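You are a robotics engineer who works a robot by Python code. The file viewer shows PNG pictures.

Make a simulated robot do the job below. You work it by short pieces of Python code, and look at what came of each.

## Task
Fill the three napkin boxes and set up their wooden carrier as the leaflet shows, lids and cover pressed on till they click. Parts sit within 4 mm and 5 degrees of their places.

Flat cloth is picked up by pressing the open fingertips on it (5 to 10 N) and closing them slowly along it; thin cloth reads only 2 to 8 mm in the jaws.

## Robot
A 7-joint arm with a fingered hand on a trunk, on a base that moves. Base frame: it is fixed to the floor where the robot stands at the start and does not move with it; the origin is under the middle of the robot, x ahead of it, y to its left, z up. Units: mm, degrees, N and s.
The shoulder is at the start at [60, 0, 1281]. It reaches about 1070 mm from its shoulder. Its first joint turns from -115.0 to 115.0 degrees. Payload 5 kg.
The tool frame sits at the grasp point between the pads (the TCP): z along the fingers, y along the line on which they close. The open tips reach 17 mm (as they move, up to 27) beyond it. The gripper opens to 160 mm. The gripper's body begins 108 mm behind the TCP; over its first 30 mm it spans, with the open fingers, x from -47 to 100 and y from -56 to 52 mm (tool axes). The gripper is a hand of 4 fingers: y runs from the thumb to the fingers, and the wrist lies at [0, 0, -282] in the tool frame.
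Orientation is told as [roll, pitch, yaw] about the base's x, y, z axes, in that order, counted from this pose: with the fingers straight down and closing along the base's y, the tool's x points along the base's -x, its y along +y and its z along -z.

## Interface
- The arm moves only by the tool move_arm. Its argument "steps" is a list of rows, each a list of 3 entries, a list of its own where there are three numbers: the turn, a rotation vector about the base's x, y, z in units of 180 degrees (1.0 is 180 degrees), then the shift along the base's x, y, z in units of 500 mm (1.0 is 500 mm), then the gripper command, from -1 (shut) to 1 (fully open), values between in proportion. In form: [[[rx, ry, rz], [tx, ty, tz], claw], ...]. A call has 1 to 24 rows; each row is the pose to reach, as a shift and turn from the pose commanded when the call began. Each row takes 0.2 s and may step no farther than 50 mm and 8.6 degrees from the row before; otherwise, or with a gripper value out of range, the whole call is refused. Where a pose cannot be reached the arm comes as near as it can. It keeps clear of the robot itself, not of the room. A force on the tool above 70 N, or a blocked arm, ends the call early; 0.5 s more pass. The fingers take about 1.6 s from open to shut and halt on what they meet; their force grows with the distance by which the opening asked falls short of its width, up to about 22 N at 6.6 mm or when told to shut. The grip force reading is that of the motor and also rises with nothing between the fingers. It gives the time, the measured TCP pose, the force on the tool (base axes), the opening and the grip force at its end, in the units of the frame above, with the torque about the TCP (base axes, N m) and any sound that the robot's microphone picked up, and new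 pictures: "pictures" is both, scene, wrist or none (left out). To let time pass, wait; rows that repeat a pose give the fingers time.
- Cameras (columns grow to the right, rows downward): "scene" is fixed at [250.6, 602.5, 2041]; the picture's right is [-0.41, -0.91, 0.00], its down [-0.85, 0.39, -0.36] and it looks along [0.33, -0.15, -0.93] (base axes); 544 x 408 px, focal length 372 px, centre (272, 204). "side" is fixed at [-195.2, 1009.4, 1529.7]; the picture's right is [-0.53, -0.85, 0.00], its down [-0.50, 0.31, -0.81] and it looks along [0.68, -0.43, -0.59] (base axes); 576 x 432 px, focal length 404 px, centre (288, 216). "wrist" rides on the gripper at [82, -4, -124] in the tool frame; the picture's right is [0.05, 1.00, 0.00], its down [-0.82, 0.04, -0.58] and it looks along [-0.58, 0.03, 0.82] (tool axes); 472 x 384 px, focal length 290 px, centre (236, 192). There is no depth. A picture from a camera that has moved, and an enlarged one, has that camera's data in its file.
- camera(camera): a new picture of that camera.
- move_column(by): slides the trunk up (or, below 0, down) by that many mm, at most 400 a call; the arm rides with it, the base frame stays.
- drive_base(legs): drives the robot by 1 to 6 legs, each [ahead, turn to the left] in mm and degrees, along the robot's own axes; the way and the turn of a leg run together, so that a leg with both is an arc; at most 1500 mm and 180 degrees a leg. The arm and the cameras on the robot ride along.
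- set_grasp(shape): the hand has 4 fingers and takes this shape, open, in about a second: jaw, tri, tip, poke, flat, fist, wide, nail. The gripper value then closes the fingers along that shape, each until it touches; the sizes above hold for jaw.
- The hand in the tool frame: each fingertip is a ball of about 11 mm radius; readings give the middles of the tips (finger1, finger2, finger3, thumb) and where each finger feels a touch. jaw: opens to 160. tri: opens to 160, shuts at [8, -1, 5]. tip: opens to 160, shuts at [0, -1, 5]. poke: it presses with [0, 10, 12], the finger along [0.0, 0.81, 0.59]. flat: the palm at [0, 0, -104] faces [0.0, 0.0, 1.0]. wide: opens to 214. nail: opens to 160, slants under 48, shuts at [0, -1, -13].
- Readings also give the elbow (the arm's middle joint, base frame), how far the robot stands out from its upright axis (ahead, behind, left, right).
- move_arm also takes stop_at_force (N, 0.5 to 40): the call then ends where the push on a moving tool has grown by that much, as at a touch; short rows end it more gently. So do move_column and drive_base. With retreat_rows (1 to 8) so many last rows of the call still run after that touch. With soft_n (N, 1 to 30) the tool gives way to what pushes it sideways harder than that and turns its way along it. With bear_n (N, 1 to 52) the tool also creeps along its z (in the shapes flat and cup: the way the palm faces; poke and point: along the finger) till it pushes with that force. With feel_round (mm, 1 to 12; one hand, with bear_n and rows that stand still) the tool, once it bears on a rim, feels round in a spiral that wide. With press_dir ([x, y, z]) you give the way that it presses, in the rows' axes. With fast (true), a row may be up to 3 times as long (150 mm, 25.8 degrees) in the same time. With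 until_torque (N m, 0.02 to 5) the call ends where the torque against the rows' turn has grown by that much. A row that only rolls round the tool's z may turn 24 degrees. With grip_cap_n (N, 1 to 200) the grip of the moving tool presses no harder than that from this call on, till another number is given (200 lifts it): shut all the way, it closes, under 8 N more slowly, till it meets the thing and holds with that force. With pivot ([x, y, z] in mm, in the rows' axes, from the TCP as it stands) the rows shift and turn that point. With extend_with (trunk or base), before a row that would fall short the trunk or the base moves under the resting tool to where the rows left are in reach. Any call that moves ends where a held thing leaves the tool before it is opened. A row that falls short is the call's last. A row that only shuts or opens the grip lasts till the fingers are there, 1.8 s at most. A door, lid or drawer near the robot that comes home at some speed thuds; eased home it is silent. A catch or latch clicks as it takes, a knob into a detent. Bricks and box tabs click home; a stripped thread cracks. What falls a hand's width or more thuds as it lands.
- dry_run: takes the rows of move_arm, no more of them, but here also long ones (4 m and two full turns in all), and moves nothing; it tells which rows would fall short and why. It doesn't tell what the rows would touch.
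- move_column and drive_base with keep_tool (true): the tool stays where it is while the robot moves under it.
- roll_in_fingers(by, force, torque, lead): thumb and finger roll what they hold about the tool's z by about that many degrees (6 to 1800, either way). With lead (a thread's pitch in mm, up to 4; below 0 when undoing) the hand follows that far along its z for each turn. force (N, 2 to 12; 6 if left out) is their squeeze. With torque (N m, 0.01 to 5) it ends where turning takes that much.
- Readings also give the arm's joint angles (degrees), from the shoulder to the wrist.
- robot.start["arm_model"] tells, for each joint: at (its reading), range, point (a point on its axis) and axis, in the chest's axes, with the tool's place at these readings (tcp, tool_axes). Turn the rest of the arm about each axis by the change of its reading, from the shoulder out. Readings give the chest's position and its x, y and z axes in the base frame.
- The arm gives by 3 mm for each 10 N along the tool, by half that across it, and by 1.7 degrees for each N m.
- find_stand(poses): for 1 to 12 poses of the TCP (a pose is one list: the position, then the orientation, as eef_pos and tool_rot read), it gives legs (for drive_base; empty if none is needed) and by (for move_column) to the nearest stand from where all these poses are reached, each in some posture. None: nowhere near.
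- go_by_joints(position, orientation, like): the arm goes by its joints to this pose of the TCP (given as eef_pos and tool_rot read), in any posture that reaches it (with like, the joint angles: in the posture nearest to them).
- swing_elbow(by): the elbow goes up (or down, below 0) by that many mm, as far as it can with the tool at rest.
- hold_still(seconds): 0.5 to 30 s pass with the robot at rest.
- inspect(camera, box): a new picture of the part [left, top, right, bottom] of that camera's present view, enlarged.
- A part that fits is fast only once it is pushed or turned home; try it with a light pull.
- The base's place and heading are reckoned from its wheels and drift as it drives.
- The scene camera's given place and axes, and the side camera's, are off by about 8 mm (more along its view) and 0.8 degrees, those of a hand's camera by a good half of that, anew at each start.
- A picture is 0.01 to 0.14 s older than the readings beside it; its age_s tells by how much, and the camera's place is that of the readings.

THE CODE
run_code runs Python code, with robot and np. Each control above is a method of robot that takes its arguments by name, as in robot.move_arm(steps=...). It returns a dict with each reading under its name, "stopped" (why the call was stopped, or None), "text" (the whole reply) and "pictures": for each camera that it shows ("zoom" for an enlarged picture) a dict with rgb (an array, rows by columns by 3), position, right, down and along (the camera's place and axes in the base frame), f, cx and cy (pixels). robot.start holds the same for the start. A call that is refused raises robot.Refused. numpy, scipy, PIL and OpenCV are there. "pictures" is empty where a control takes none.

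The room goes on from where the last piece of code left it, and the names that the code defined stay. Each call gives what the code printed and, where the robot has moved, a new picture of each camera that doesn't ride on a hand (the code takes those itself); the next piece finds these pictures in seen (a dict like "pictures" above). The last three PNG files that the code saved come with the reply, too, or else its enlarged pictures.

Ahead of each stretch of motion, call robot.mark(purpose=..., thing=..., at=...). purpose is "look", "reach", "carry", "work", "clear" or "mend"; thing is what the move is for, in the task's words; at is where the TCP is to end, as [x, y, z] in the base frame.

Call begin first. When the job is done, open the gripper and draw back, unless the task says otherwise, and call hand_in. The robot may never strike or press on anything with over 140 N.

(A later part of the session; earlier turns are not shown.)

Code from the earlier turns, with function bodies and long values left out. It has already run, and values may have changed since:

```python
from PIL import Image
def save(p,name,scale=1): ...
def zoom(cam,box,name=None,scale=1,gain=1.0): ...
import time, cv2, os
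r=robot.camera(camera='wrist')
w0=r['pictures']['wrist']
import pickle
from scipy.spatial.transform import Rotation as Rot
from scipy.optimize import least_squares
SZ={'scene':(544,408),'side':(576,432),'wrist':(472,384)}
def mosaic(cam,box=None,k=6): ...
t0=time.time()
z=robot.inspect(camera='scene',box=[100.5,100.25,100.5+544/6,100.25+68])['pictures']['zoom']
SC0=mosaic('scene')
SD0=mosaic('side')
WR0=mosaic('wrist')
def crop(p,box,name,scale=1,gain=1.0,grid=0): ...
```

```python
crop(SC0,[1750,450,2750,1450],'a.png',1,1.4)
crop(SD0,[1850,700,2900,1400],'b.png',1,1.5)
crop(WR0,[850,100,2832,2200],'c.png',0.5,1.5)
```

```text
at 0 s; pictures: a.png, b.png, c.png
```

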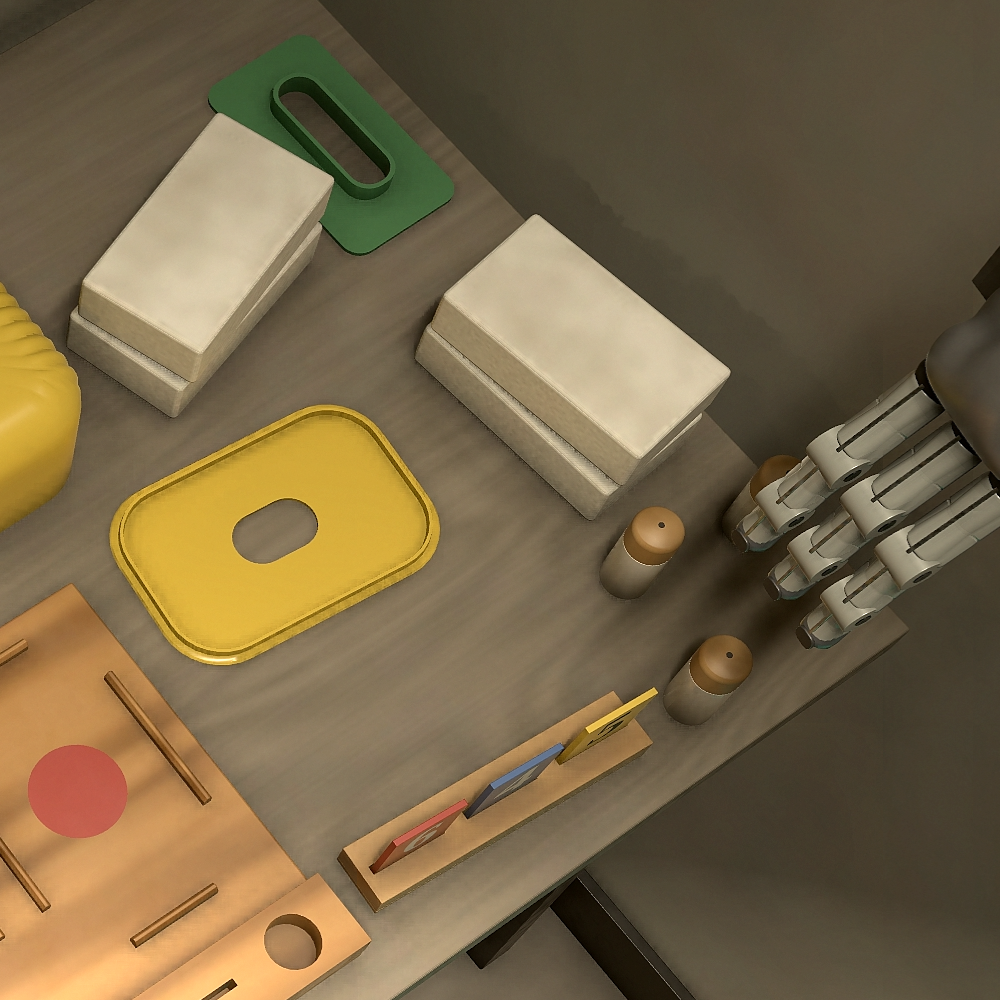

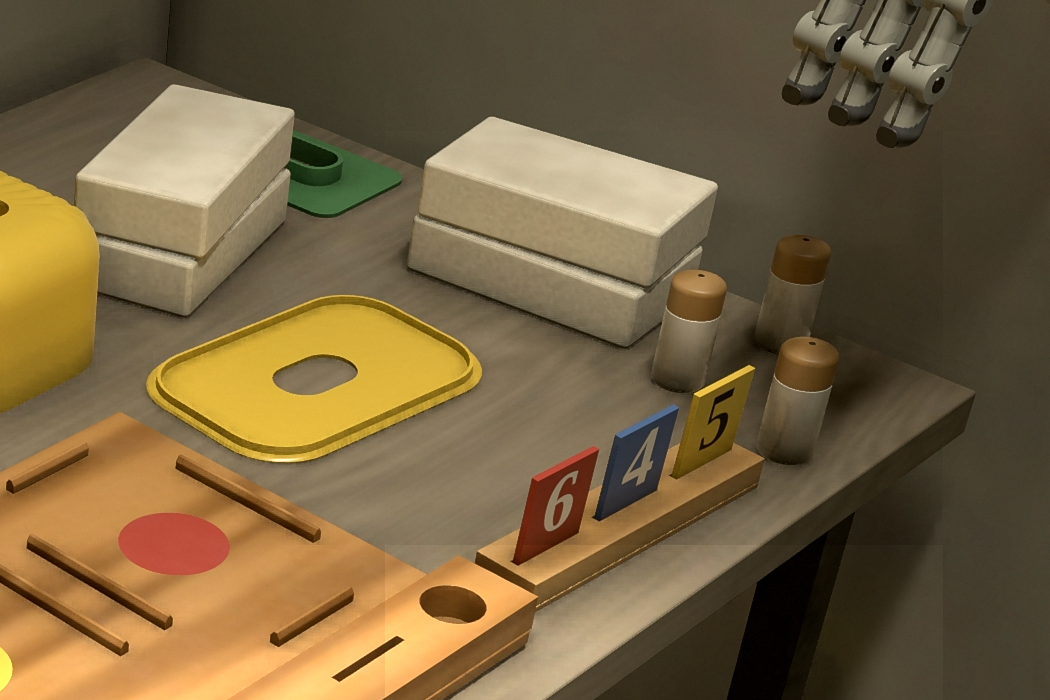

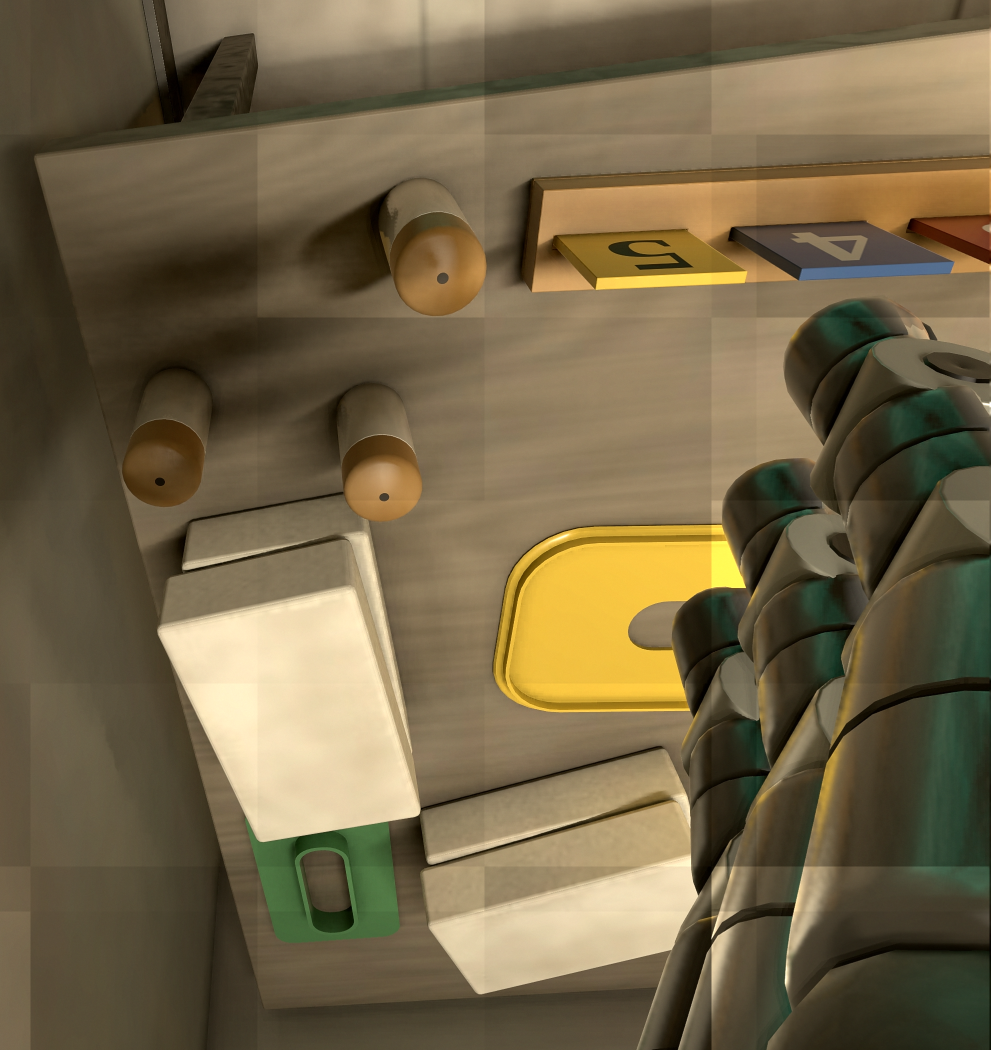

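```python
crop(SC0,[0,1150,1400,2448],'a.png',0.8,1.2)
crop(SD0,[0,1300,1700,2592],'b.png',0.7,1.2)
crop(SC0,[950,600,1950,1350],'c.png',1.1,1.5)
```

```text
at 0 s; pictures: a.png, b.png, c.png
```

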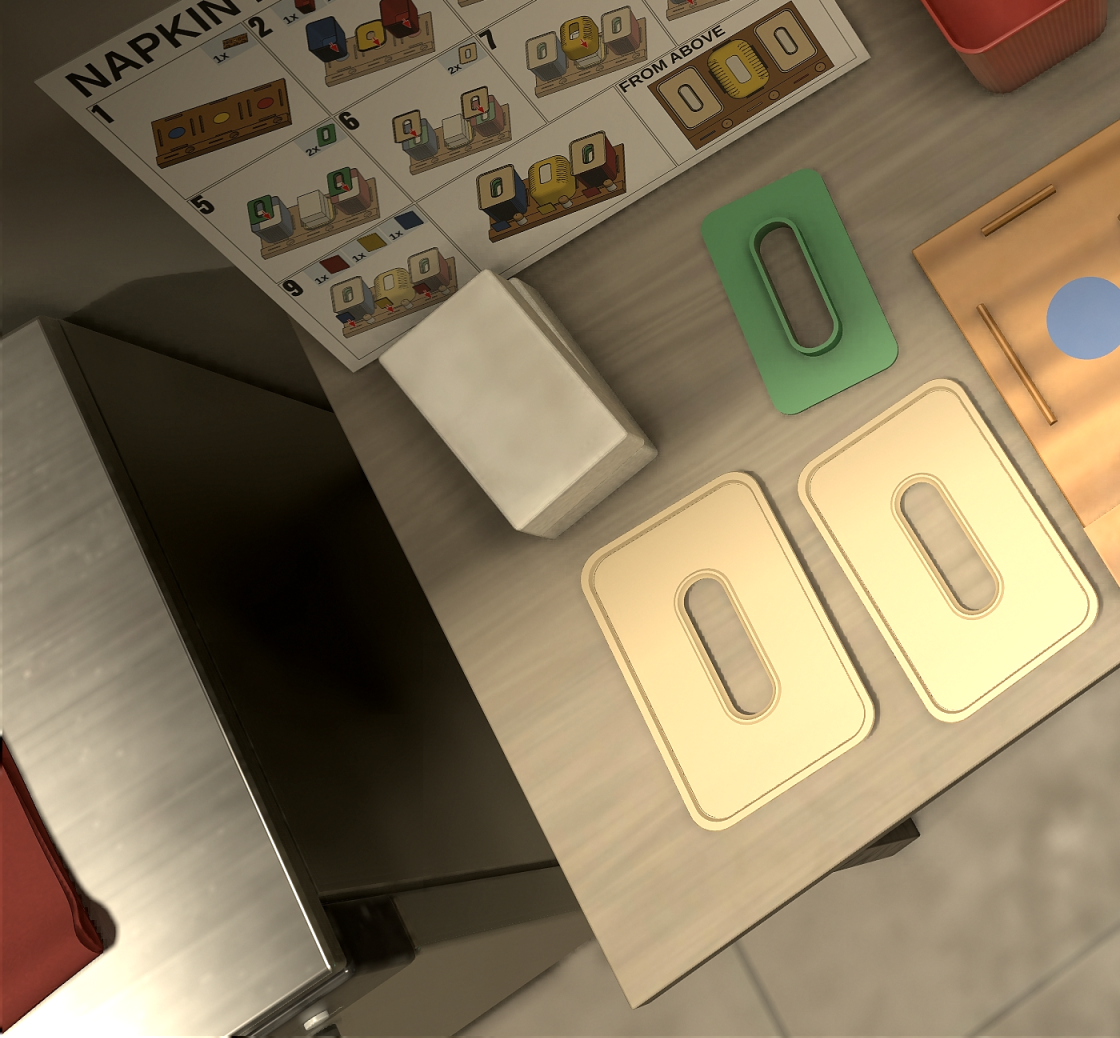

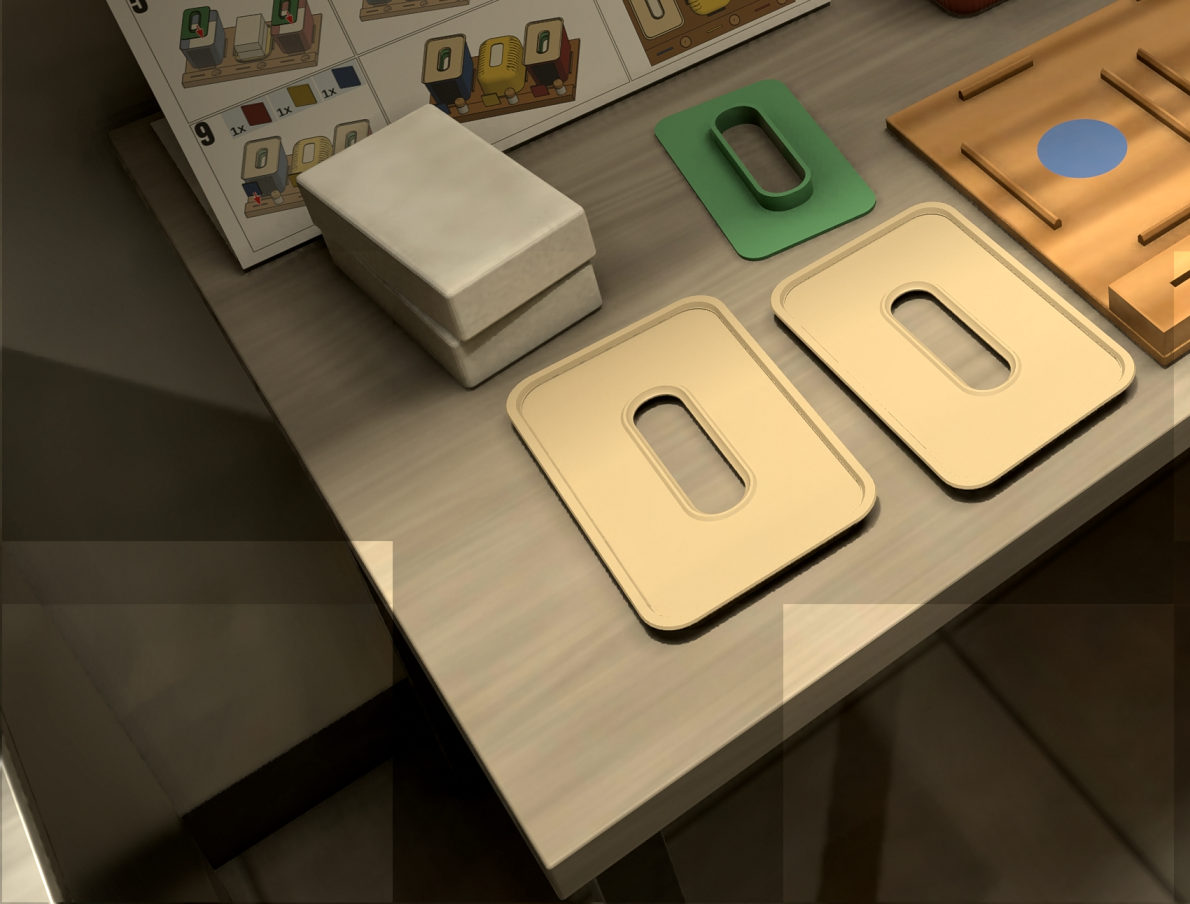

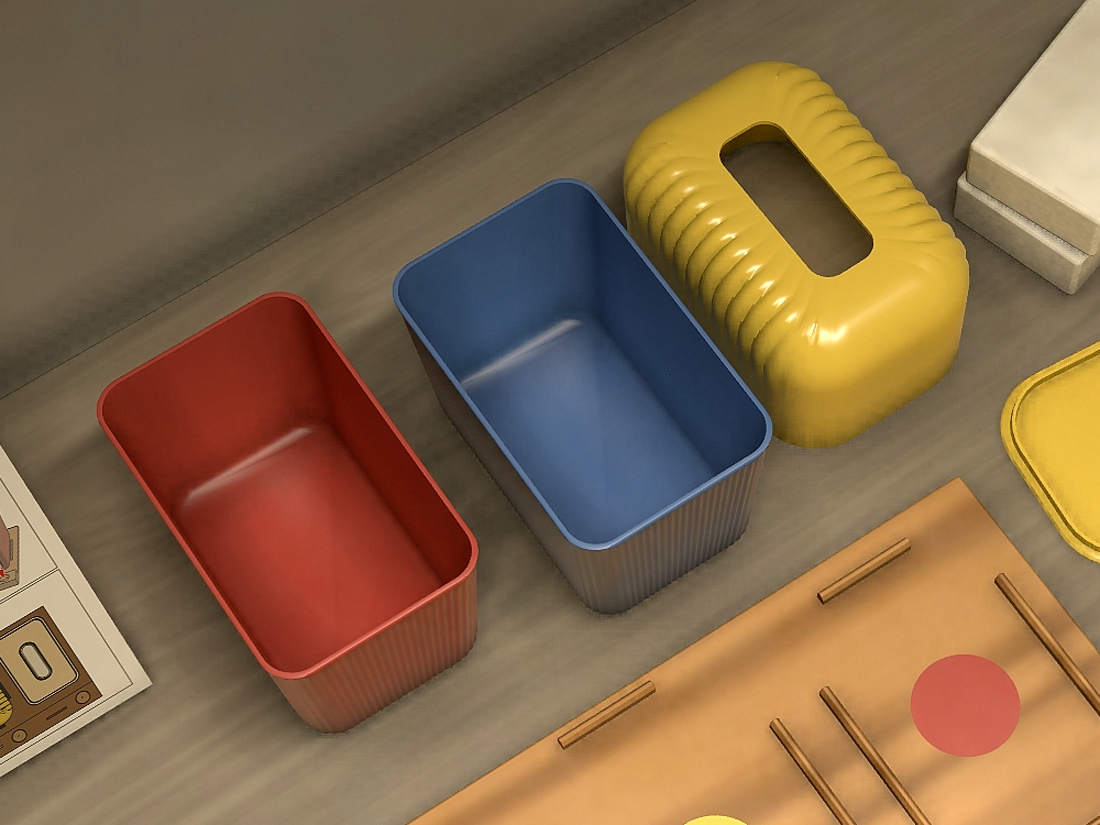

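```python
def proj(c,P):
    P=np.atleast_2d(np.asarray(P,float))-c['position']
    z=P@c['along']
    return np.stack([c['cx']+c['f']*(P@c['right'])/z, c['cy']+c['f']*(P@c['down'])/z],1)
def ray(c,uv):
    uv=np.atleast_2d(np.asarray(uv,float))
    d=c['along']+((uv[:,0:1]-c['cx'])/c['f'])*c['right']+((uv[:,1:2]-c['cy'])/c['f'])*c['down']
    return d/np.linalg.norm(d,axis=1,keepdims=True)
def atz(c,uv,z):
    d=ray(c,uv); t=(z-c['position'][2])/d[:,2]
    return c['position']+d*t[:,None]
def tri(obs):
    A=np.zeros((3,3)); b=np.zeros(3)
    for c,uv in obs:
        d=ray(c,uv)[0]; M=np.eye(3)-np.outer(d,d); A+=M; b+=M@c['position']
    P=np.linalg.solve(A,b)
    return P,[float(np.linalg.norm(proj(c,P)[0]-uv)) for c,uv in obs]
def ortho(c):
    M=np.array([c['right'],c['down'],c['along']]).T
    U,_,Vt=np.linalg.svd(M); return U@Vt
def adj(c,x):
    M=Rot.from_rotvec(np.radians(x[3:6])).as_matrix()@ortho(c)
    d=dict(c); d['position']=np.array(c['position'])+x[:3]; d['right'],d['down'],d['along']=M.T
    return d
R0=np.diag([-1.,1,-1])
def toolR(rpy): return Rot.from_euler('xyz',rpy,degrees=True).as_matrix()@R0
def O(off,s=1): return lambda u,v:np.array([off[0]+u/s,off[1]+v/s])
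a1=O((1750,450)); b1=O((1850,700)); c1=O((850,100),.5)
a2=O((1100,1000)); b2=O((1250,1050))
a3=O((0,1150),.8); b3=O((0,1300),.7)
PT={
'jarA':dict(sc=a1(729,655),sd=b1(812,343),w0=c1(442.5,278)),
'jarB':dict(sc=a1(661,524.5),sd=b1(701,275),w0=c1(384,497)),
'jarC':dict(sd=b1(806,240),w0=c1(160,481.5)),
'tFR':dict(sc=a1(908,629),sd=b1(975,393),w0=c1(35,156)),
'tFL':dict(sc=a3(636,1007),sd=b3(553,868)),
'tBR':dict(sd=b1(149,58),w0=c1(266,1008)),
'blue':dict(sc=a2(261,547.5),sd=b2(296,462)),
'yel':dict(sc=a2(500.5,390.5),sd=b2(552.5,318)),
'red':dict(sc=a2(727.5,241.5),sd=b2(774.5,194)),
'h1':dict(sc=a2(468,720),sd=b2(587.5,553)),
'h2':dict(sc=a2(711.5,551.5),sd=b2(838.5,392)),
'h3':dict(sc=a2(943.5,391.5),sd=b2(1052.5,254.5)),
'cBL':dict(sc=a2(40,465),sd=b2(15,421)),
'cBR':dict(sc=a2(722,34),sd=b2(721,63)),
'rFL':dict(sc=a2(306,889),sd=b2(414,724)),
'rFR':dict(sc=a2(1021,390),sd=b2(1137,247)),
'rBL':dict(sc=a2(254,811),sd=b2(333,659)),
'rBR':dict(sc=a2(968,324),sd=b2(1062,207)),
'stFR':dict(sc=a1(652,742),sd=b1(764,459),w0=c1(543,190)),
'stBR':dict(sc=a1(614,691),w0=c1(532,292)),
'lfBR':dict(sc=a3(871,58),sd=b3(830,2)),
'lfBL':dict(sc=a3(355,371),sd=b3(243,268)),
}
cams={'sc':SC0,'sd':SD0,'w0':WR0}
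for k,v in PT.items():
    P,e=tri([(cams[n],uv) for n,uv in v.items()]); print(k,P.round(1),np.round(e,1))
st=robot.start
tips=np.array(st['eef_pos'])+np.array(st['fingertips'])@toolR(st['tool_rot']).T
print(tips)
def marks(p,pts,box,name,scale=2,gain=1.5,lines=(),col=(0,255,255)):
    a=np.asarray(p['rgb'])[int(box[1]):int(box[3]),int(box[0]):int(box[2])]
    a=np.clip(a.astype(float)*gain,0,255).astype(np.uint8)
    a=np.ascontiguousarray(cv2.resize(a,None,fx=scale,fy=scale,interpolation=cv2.INTER_CUBIC if scale>=1 else cv2.INTER_AREA))
    o=np.array([int(box[0]),int(box[1])])
    if len(pts):
        for uv in proj(p,pts):
            q=((uv-o)*scale-0.5); cv2.drawMarker(a,(int(round(q[0])),int(round(q[1]))),col,cv2.MARKER_CROSS,9,1)
    for L in lines:
        q=((proj(p,L)-o)*scale-0.5)
        cv2.polylines(a,[np.round(q*16).astype(np.int32)],False,col,1,cv2.LINE_AA,4)
    if name: Image.fromarray(a).save(name)
    return a
marks(SC0,tips,[2430,850,2750,1130],'a.png',3,1.8)
marks(SD0,tips,[2580,600,3000,900],'b.png',3,1.8)
```

```text
jarA [535.2 -72.6 834.7] [5.8 4.6 5.3]
jarB [627.4 -82.4 833.7] [ 6.2  4.6 13.4]
jarC [ 631.2 -176.6  827.1] [1.  3.2]
tFR [ 522.3 -232.5  754.4] [ 2.6  7.  13.7]
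tFL [ 284.7 1056.1  764.6] [2.3 3.6]
tBR [1201.6 -109.1  758. ] [11.1 22.7]
blue [576.3 627.5 775.6] [2.4 2.8]
yel [606.  463.5 774. ] [2.7 3.1]
red [635.5 299.3 772.3] [2.6 2.9]
h1 [434.3 559.2 797.3] [2.3 2.8]
h2 [463.9 395.7 795.7] [2.5 2.9]
h3 [493.8 231.3 793.7] [3.4 3.8]
cBL [675.5 726.9 774. ] [2.5 3. ]
cBR [763.7 240.  768.8] [2.8 2.9]
rFL [388.4 674.4 797.9] [2.5 3.3]
rFR [476.  189.6 793.4] [3.3 3.8]
rBL [437.6 684.5 797.4] [2.1 2.7]
rBR [524.  197.7 792.8] [1.9 2.1]
stFR [516.4 -28.  782.5] [5.4 4.5 6.2]
stBR [553.9 -24.5 789.8] [1.5 4.8]
lfBR [835.6 704.5 765.2] [2.8 3.1]
lfBL [ 758.7 1120.5  770.1] [4.  5.2]
[[ 483.58897569  -41.08879244 1011.00998256]
 [ 513.78962721  -41.28949027 1011.35692336]
 [ 544.8876612   -40.88757102 1010.20334513]
 [ 514.19361005 -223.29375092 1013.63856803]]
at 0 s; pictures: a.png, b.png
```

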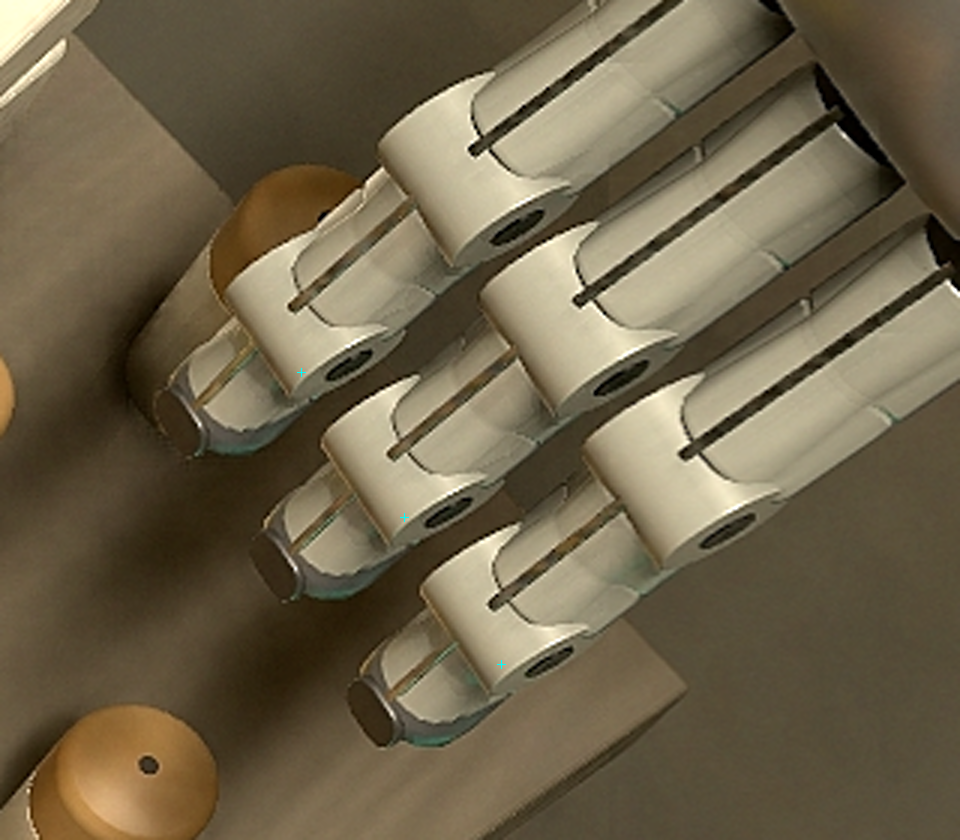

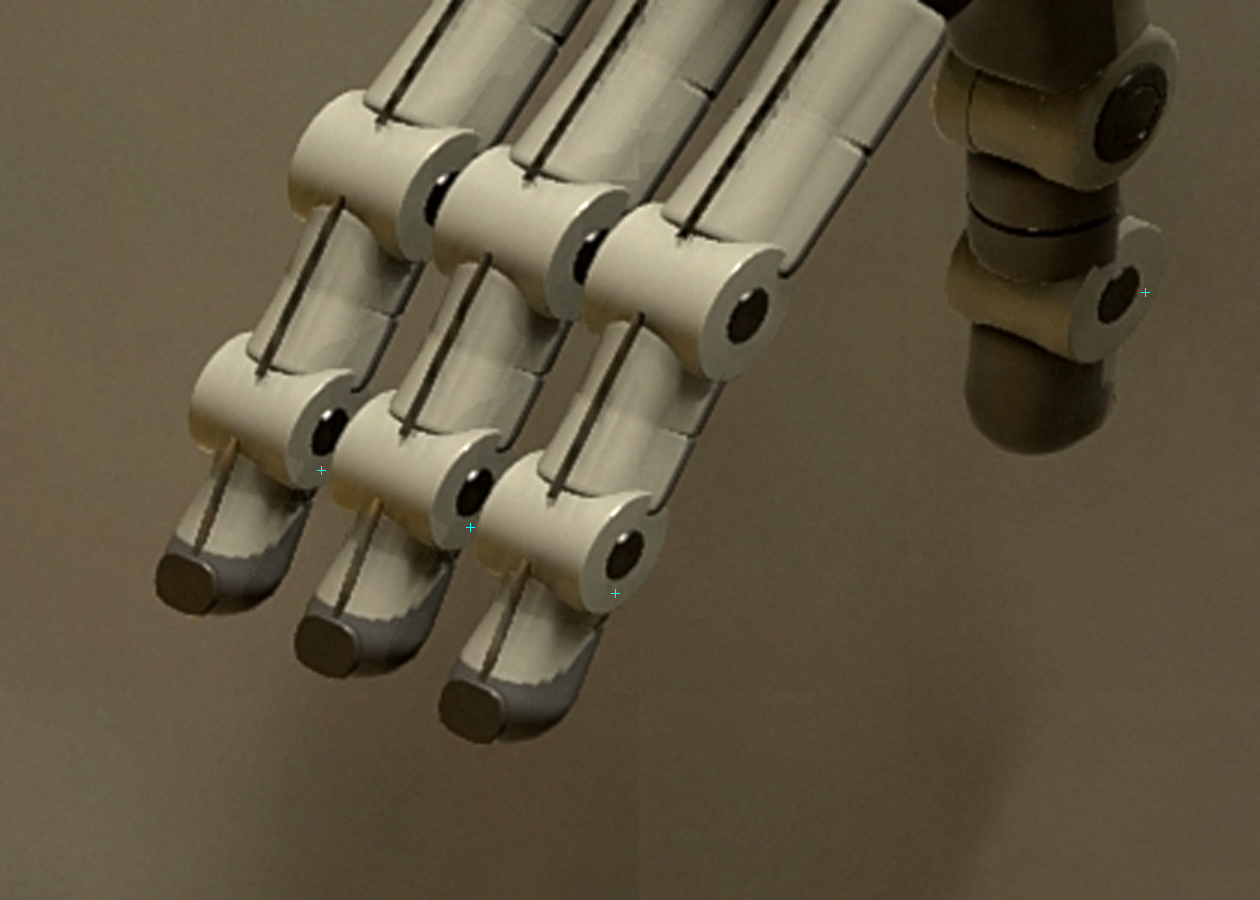

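```python
marks(WR0,tips,[0,800,800,1700],'a.png',1,2.2)
marks(WR0,tips,[2032,600,2832,1700],'b.png',1,2.2)
marks(SD0,tips,[2700,330,3200,730],'c.png',2.4,2.2)
```

```text
at 0 s; pictures: a.png, b.png, c.png
```

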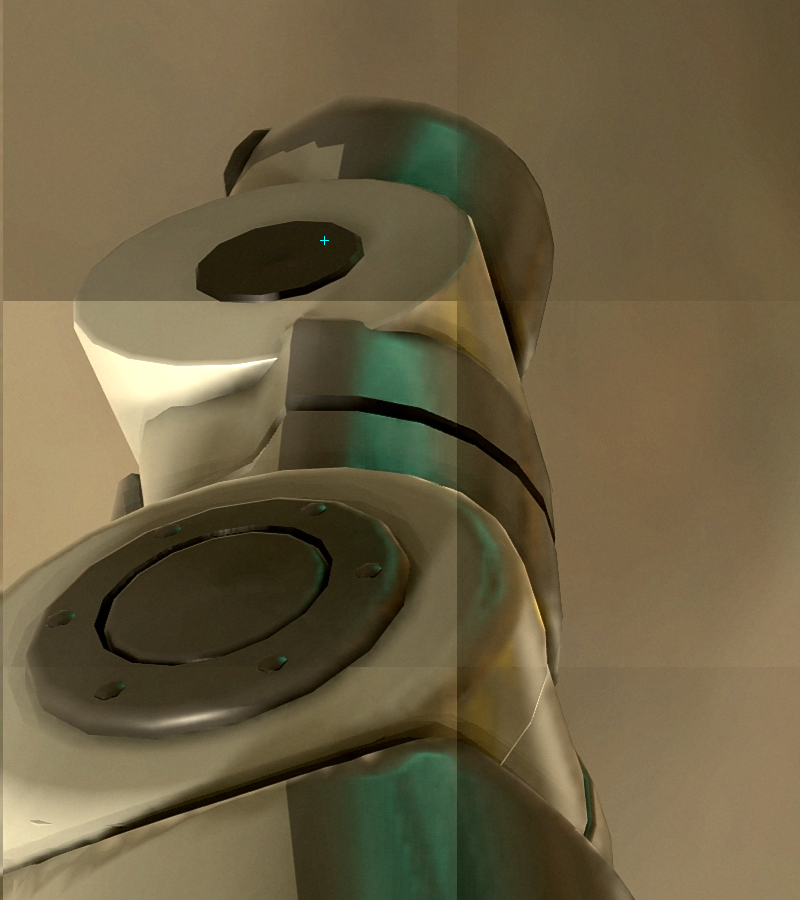

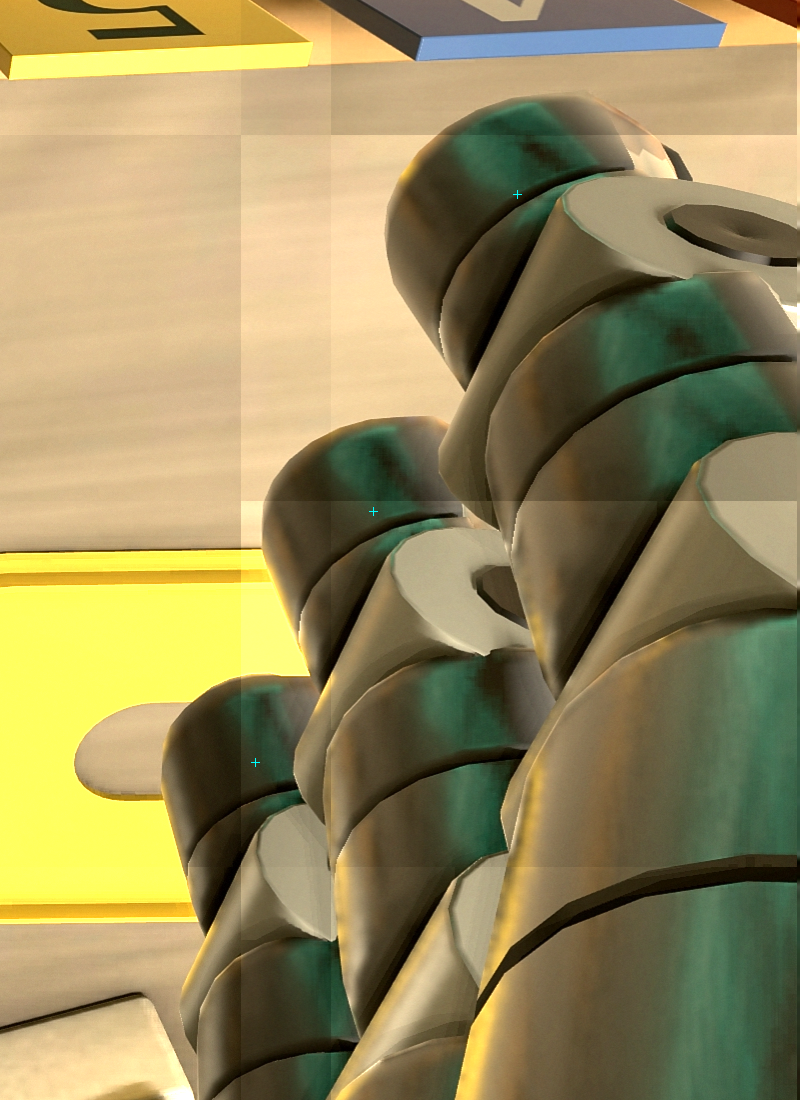

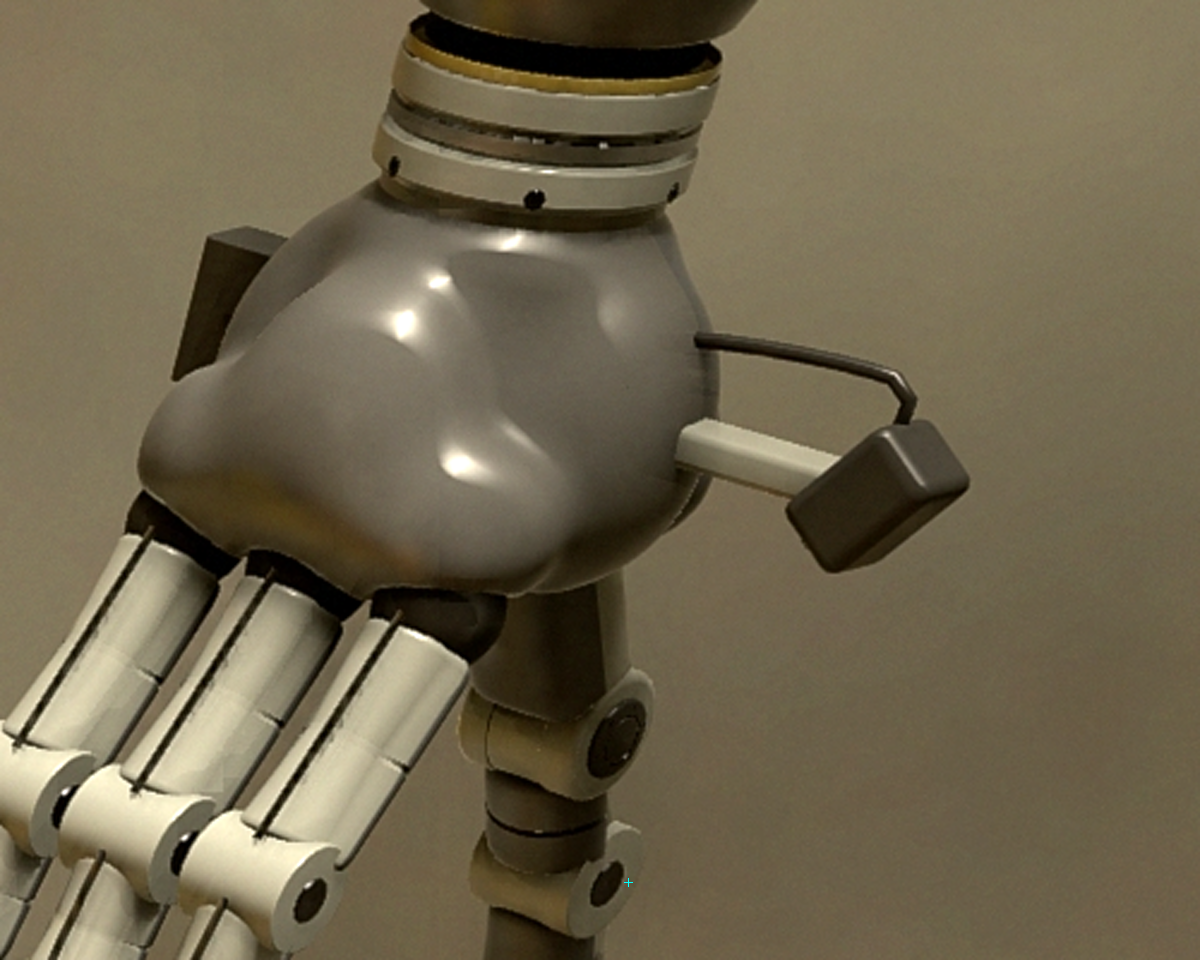

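```python
a4=O((2430,850),3); b4=O((2580,600),3); c4=O((0,800)); c5=O((2032,600))
PT.update({
'k1':dict(sc=a4(549,659),sd=b4(625,552),w0=c5(745,231)),
'k2':dict(sc=a4(449,513),sd=b4(474,493)),
'k3':dict(sc=a4(350,365),sd=b4(329,432)),
'k1p':dict(sc=a4(728,530),sd=b4(749,314)),
'tk1':dict(sd=b4(1119,295),w0=c4(279,258)),
'tk2':dict(sd=b4(1132,112),w0=c4(217,596)),
'n1':dict(sc=a4(372,713),sd=b4(471,711)),
'n2':dict(sc=a4(274,567),sd=b4(325,646)),
'n3':dict(sc=a4(178,423),sd=b4(185,583)),
'tip1':dict(sc=a4(420,688),sd=b4(517,683),w0=c5(530,232)),
'tip2':dict(sc=a4(322,542),sd=b4(372,617),w0=c5(385,535)),
'tip3':dict(sc=a4(225,398),sd=b4(232,555),w0=c5(270,780)),
'tipT':dict(sd=b4(1040,382),w0=c4(385,260)),
})
KNOWN={'tip1':(tips[0],1.5),'tip2':(tips[1],1.5),'tip3':(tips[2],1.5),'tipT':(tips[3],2.5)}
SIG={'tip1':4,'tip2':4,'tip3':4,'tipT':4,'tBR':3,'tFR':2,'tFL':2}
PLANES=[['tFR','tFL','tBR'],['blue','yel','red','cBL','cBR'],['h1','h2','h3','rFL','rFR','rBL','rBR'],['jarA','jarB','jarC'],['stFR','stBR']]
def adjw(c,x):
    M0=ortho(c); M=M0@Rot.from_rotvec(np.radians(x[3:6])).as_matrix()
    d=dict(c); d['position']=np.array(c['position'])+M0@x[:3]; d['right'],d['down'],d['along']=M.T
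    return d
def geo(c): return {k:(np.array(v,float) if k in('position','right','down','along') else v) for k,v in c.items() if k!='rgb'}
def BA(verbose=True):
    names=list(PT); wn=[n for n in cams if n[0]=='w']
    G={n:geo(c) for n,c in cams.items()}
    P0=[]
    for k in names:
        P0.append(KNOWN[k][0] if k in KNOWN else tri([(G[n],uv) for n,uv in PT[k].items()])[0])
    n0=18+6*len(wn)
    x0=np.concatenate([np.zeros(n0),np.ravel(P0)])
    def mk(x):
        C={'sc':adj(G['sc'],x[:6]),'sd':adj(G['sd'],x[6:12])}
        for i,n in enumerate(wn): C[n]=adjw(G[n],x[12:18]+x[18+6*i:24+6*i])
        return C,dict(zip(names,x[n0:].reshape(-1,3)))
    def res(x):
        C,P=mk(x); r=[]
        r+=list(x[:3]/8)+list(x[3:6]/.8)+list(x[6:9]/8)+list(x[9:12]/.8)+list(x[12:15]/4.5)+list(x[15:18]/.45)
        for i in range(len(wn)): r+=list(x[18+6*i:21+6*i]/.4)+list(x[21+6*i:24+6*i]/.08)
        for k in names:
            for n,uv in PT[k].items():
                s=SIG.get(k,1.0)*(1 if n[0]!='w' else (3 if k.startswith('tip') else 2))
                r+=list((proj(C[n],P[k])[0]-uv)/s)
            if k in KNOWN: r+=list((P[k]-KNOWN[k][0])/KNOWN[k][1])
        for g in PLANES:
            z=np.array([P[k][2] for k in g if k in P]); r+=list((z-z.mean())/.3)
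        return np.array(r)
    s=least_squares(res,x0,loss='soft_l1',f_scale=2.0,x_scale='jac')
    C,P=mk(s.x)
    cov=np.linalg.inv(s.jac.T@s.jac); sd=np.sqrt(np.diag(cov))
    if verbose:
        print('cost',s.cost); print(s.x[:18].reshape(3,6).round(2)); print(sd[:18].reshape(3,6).round(2)); print(s.x[18:n0].reshape(-1,6).round(2))
        for i,k in enumerate(names): print(k,P[k].round(1),sd[n0+3*i:n0+3*i+3].round(1),{n:round(float(np.linalg.norm(proj(C[n],P[k])[0]-uv)),1) for n,uv in PT[k].items()})
    return s.x,P
X,P=BA()
```

```text
cost 10.557197302799299
[[ 1.65 -4.55  5.4  -0.18  0.16 -0.25]
 [ 0.12 -3.29 -0.67 -0.53 -0.42 -0.5 ]
 [-2.43 -1.08 -3.29  0.1  -0.16 -0.24]]
[[4.39 4.9  4.81 0.2  0.2  0.25]
 [5.51 5.54 3.52 0.11 0.18 0.24]
 [1.62 1.19 1.5  0.2  0.32 0.26]]
[[-0.02 -0.01 -0.02  0.   -0.01 -0.01]]
jarA [526.7 -78.9 852.9] [1.2 1.2 1.5] {'sc': 0.3, 'sd': 0.3, 'w0': 0.1}
jarB [616.2 -88.1 852.9] [1.4 1.3 1.5] {'sc': 0.4, 'sd': 0.3, 'w0': 0.9}
jarC [ 613.7 -176.9  852.9] [1.5 1.5 1.5] {'sd': 0.2, 'w0': 0.3}
tFR [ 511.7 -231.8  779.8] [1.6 2.  2.2] {'sc': 0.5, 'sd': 0.2, 'w0': 0.6}
tFL [ 283.6 1041.9  779.8] [5.1 5.2 2.2] {'sc': 1.0, 'sd': 0.7}
tBR [1174.4 -114.5  779.8] [6.2 4.3 2.2] {'sd': 1.7, 'w0': 2.1}
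blue [570.6 616.  792.6] [3.4 3.1 2. ] {'sc': 0.3, 'sd': 0.3}
yel [598.7 453.7 792.6] [2.8 2.5 2. ] {'sc': 0.2, 'sd': 0.3}
red [626.7 291.2 792.6] [2.3 2.  2. ] {'sc': 0.5, 'sd': 0.5}
h1 [430.1 549.2 812.7] [3.1 2.8 1.8] {'sc': 0.3, 'sd': 0.3}
h2 [458.3 387.1 812.7] [2.4 2.2 1.8] {'sc': 0.2, 'sd': 0.2}
h3 [486.6 224.5 812.6] [1.9 1.7 1.8] {'sc': 0.4, 'sd': 0.4}
cBL [668.1 713.9 792.5] [4.1 3.6 2. ] {'sc': 0.4, 'sd': 0.5}
cBR [751.2 233.1 792.6] [2.5 2.  2. ] {'sc': 0.6, 'sd': 0.7}
rFL [385.1 663.9 812.6] [3.5 3.3 1.8] {'sc': 0.6, 'sd': 0.5}
rFR [468.7 183.4 812.6] [1.7 1.6 1.8] {'sc': 0.3, 'sd': 0.3}
rBL [433.7 673.5 812.6] [3.6 3.3 1.8] {'sc': 0.1, 'sd': 0.1}
rBR [515.9 191.2 812.6] [1.8 1.6 1.8] {'sc': 1.5, 'sd': 1.3}
stFR [508.9 -35.7 800.2] [1.4 1.3 1.7] {'sc': 0.5, 'sd': 0.3, 'w0': 0.8}
stBR [547.9 -31.7 800.4] [1.5 1.3 1.8] {'sc': 1.2, 'w0': 1.7}
lfBR [825.5 690.7 785.5] [4.4 3.7 2.7] {'sc': 0.1, 'sd': 0.1}
lfBL [ 752.6 1102.1  786.7] [5.9 5.4 2.8] {'sc': 0.4, 'sd': 0.3}
k1 [ 472.6  -45.6 1036.9] [1.  1.  1.1] {'sc': 0.6, 'sd': 0.3, 'w0': 0.2}
k2 [ 503.   -46.1 1035.9] [1.2 1.4 1.4] {'sc': 0.4, 'sd': 0.4}
k3 [ 533.4  -46.2 1035.9] [1.2 1.4 1.4] {'sc': 0.3, 'sd': 0.3}
k1p [ 471.8  -60.5 1075.1] [1.2 1.4 1.4] {'sc': 0.0, 'sd': 0.0}
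tk1 [ 499.9 -215.7 1036.3] [1.6 2.1 1.6] {'sd': 0.6, 'w0': 0.3}
tk2 [ 497.1 -198.2 1073.8] [1.9 2.4 1.6] {'sd': 0.8, 'w0': 0.3}
n1 [ 483.4  -31.4 1007.4] [1.2 1.4 1.4] {'sc': 0.1, 'sd': 0.1}
n2 [ 513.7  -31.1 1007.6] [1.2 1.4 1.4] {'sc': 0.1, 'sd': 0.1}
n3 [ 543.9  -31.  1007.8] [1.2 1.4 1.4] {'sc': 0.2, 'sd': 0.2}
tip1 [ 483.9  -40.8 1010.8] [1.  1.1 1.1] {'sc': 2.7, 'sd': 2.5, 'w0': 6.2}
tip2 [ 513.9  -41.1 1011. ] [1.1 1.1 1.2] {'sc': 3.3, 'sd': 1.8, 'w0': 4.6}
tip3 [ 544.6  -40.9 1010.4] [1.1 1.1 1.2] {'sc': 2.7, 'sd': 3.0, 'w0': 4.2}
tipT [ 514.4 -223.3 1013.7] [1.6 1.8 1.8] {'sd': 1.7, 'w0': 3.0}
at 0 s; pictures: none, as the robot has not moved
```

```python
def cal(p,cam=None):
    cam=cam or p.get('cam')
    if cam=='scene': d=adj(p,X[:6])
    elif cam=='side': d=adj(p,X[6:12])
    else: d=adjw(p,X[12:18])
    d['cam']=cam
    return d
SC=cal(SC0); SD=cal(SD0); WR=cal(WR0)
def Rz(a): 
    a=np.radians(a); return np.array([[np.cos(a),-np.sin(a),0],[np.sin(a),np.cos(a),0],[0,0,1]])
def top(c,ctr,yaw,z,half=(120,120),ppm=4,gain=1.4,grid=20,name=None):
    # picture: up = +local x, right = -local y ; labels in local mm
    H=int(2*half[0]*ppm); W=int(2*half[1]*ppm)
    lx=half[0]-(np.arange(H)+.5)/ppm; ly=half[1]-(np.arange(W)+.5)/ppm
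    LX,LY=np.meshgrid(lx,ly,indexing='ij')
    Pp=np.stack([LX.ravel(),LY.ravel(),0*LX.ravel()],1)@Rz(yaw).T+np.array([ctr[0],ctr[1],z])
    uv=(proj(c,Pp)-0.5).astype(np.float32)
    a=cv2.remap(np.asarray(c['rgb']).astype(np.uint8),uv[:,0].reshape(H,W),uv[:,1].reshape(H,W),cv2.INTER_CUBIC)
    a=np.clip(a*float(gain),0,255).astype(np.uint8)
    if grid:
        b=a.copy()
        for g in np.arange(-(half[0]//grid)*grid,half[0]+1,grid):
            Y=int((half[0]-g)*ppm); cv2.line(b,(0,Y),(W,Y),(0,255,255),1); cv2.putText(a,'%d'%g,(2,Y-2),0,0.4,(0,255,255),1); cv2.putText(b,'%d'%g,(2,Y-2),0,0.4,(0,255,255),1)
        for g in np.arange(-(half[1]//grid)*grid,half[1]+1,grid):
            Xx=int((half[1]-g)*ppm); cv2.line(b,(Xx,0),(Xx,H),(0,255,255),1); cv2.putText(a,'%d'%g,(Xx+2,12),0,0.4,(0,255,255),1); cv2.putText(b,'%d'%g,(Xx+2,12),0,0.4,(0,255,255),1)
        a=(0.75*a+0.25*b).astype(np.uint8)
    if name: Image.fromarray(a).save(name)
    return a
CY=np.degrees(np.arctan2(P['red'][0]-P['blue'][0],P['blue'][1]-P['red'][1])); CC=P['yel'].copy()
print(CY,CC)
top(SC,CC,CY,792.6,(190,280),2.5,1.1,20,'a.png')
top(SC,CC+Rz(CY)@[130,0,0],CY,780,(380,680),1.1,1.3,50,'b.png');
```

```text
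9.796352185443927 [598.7214203  453.69026343 792.61810538]
at 0 s; pictures: a.png, b.png
```

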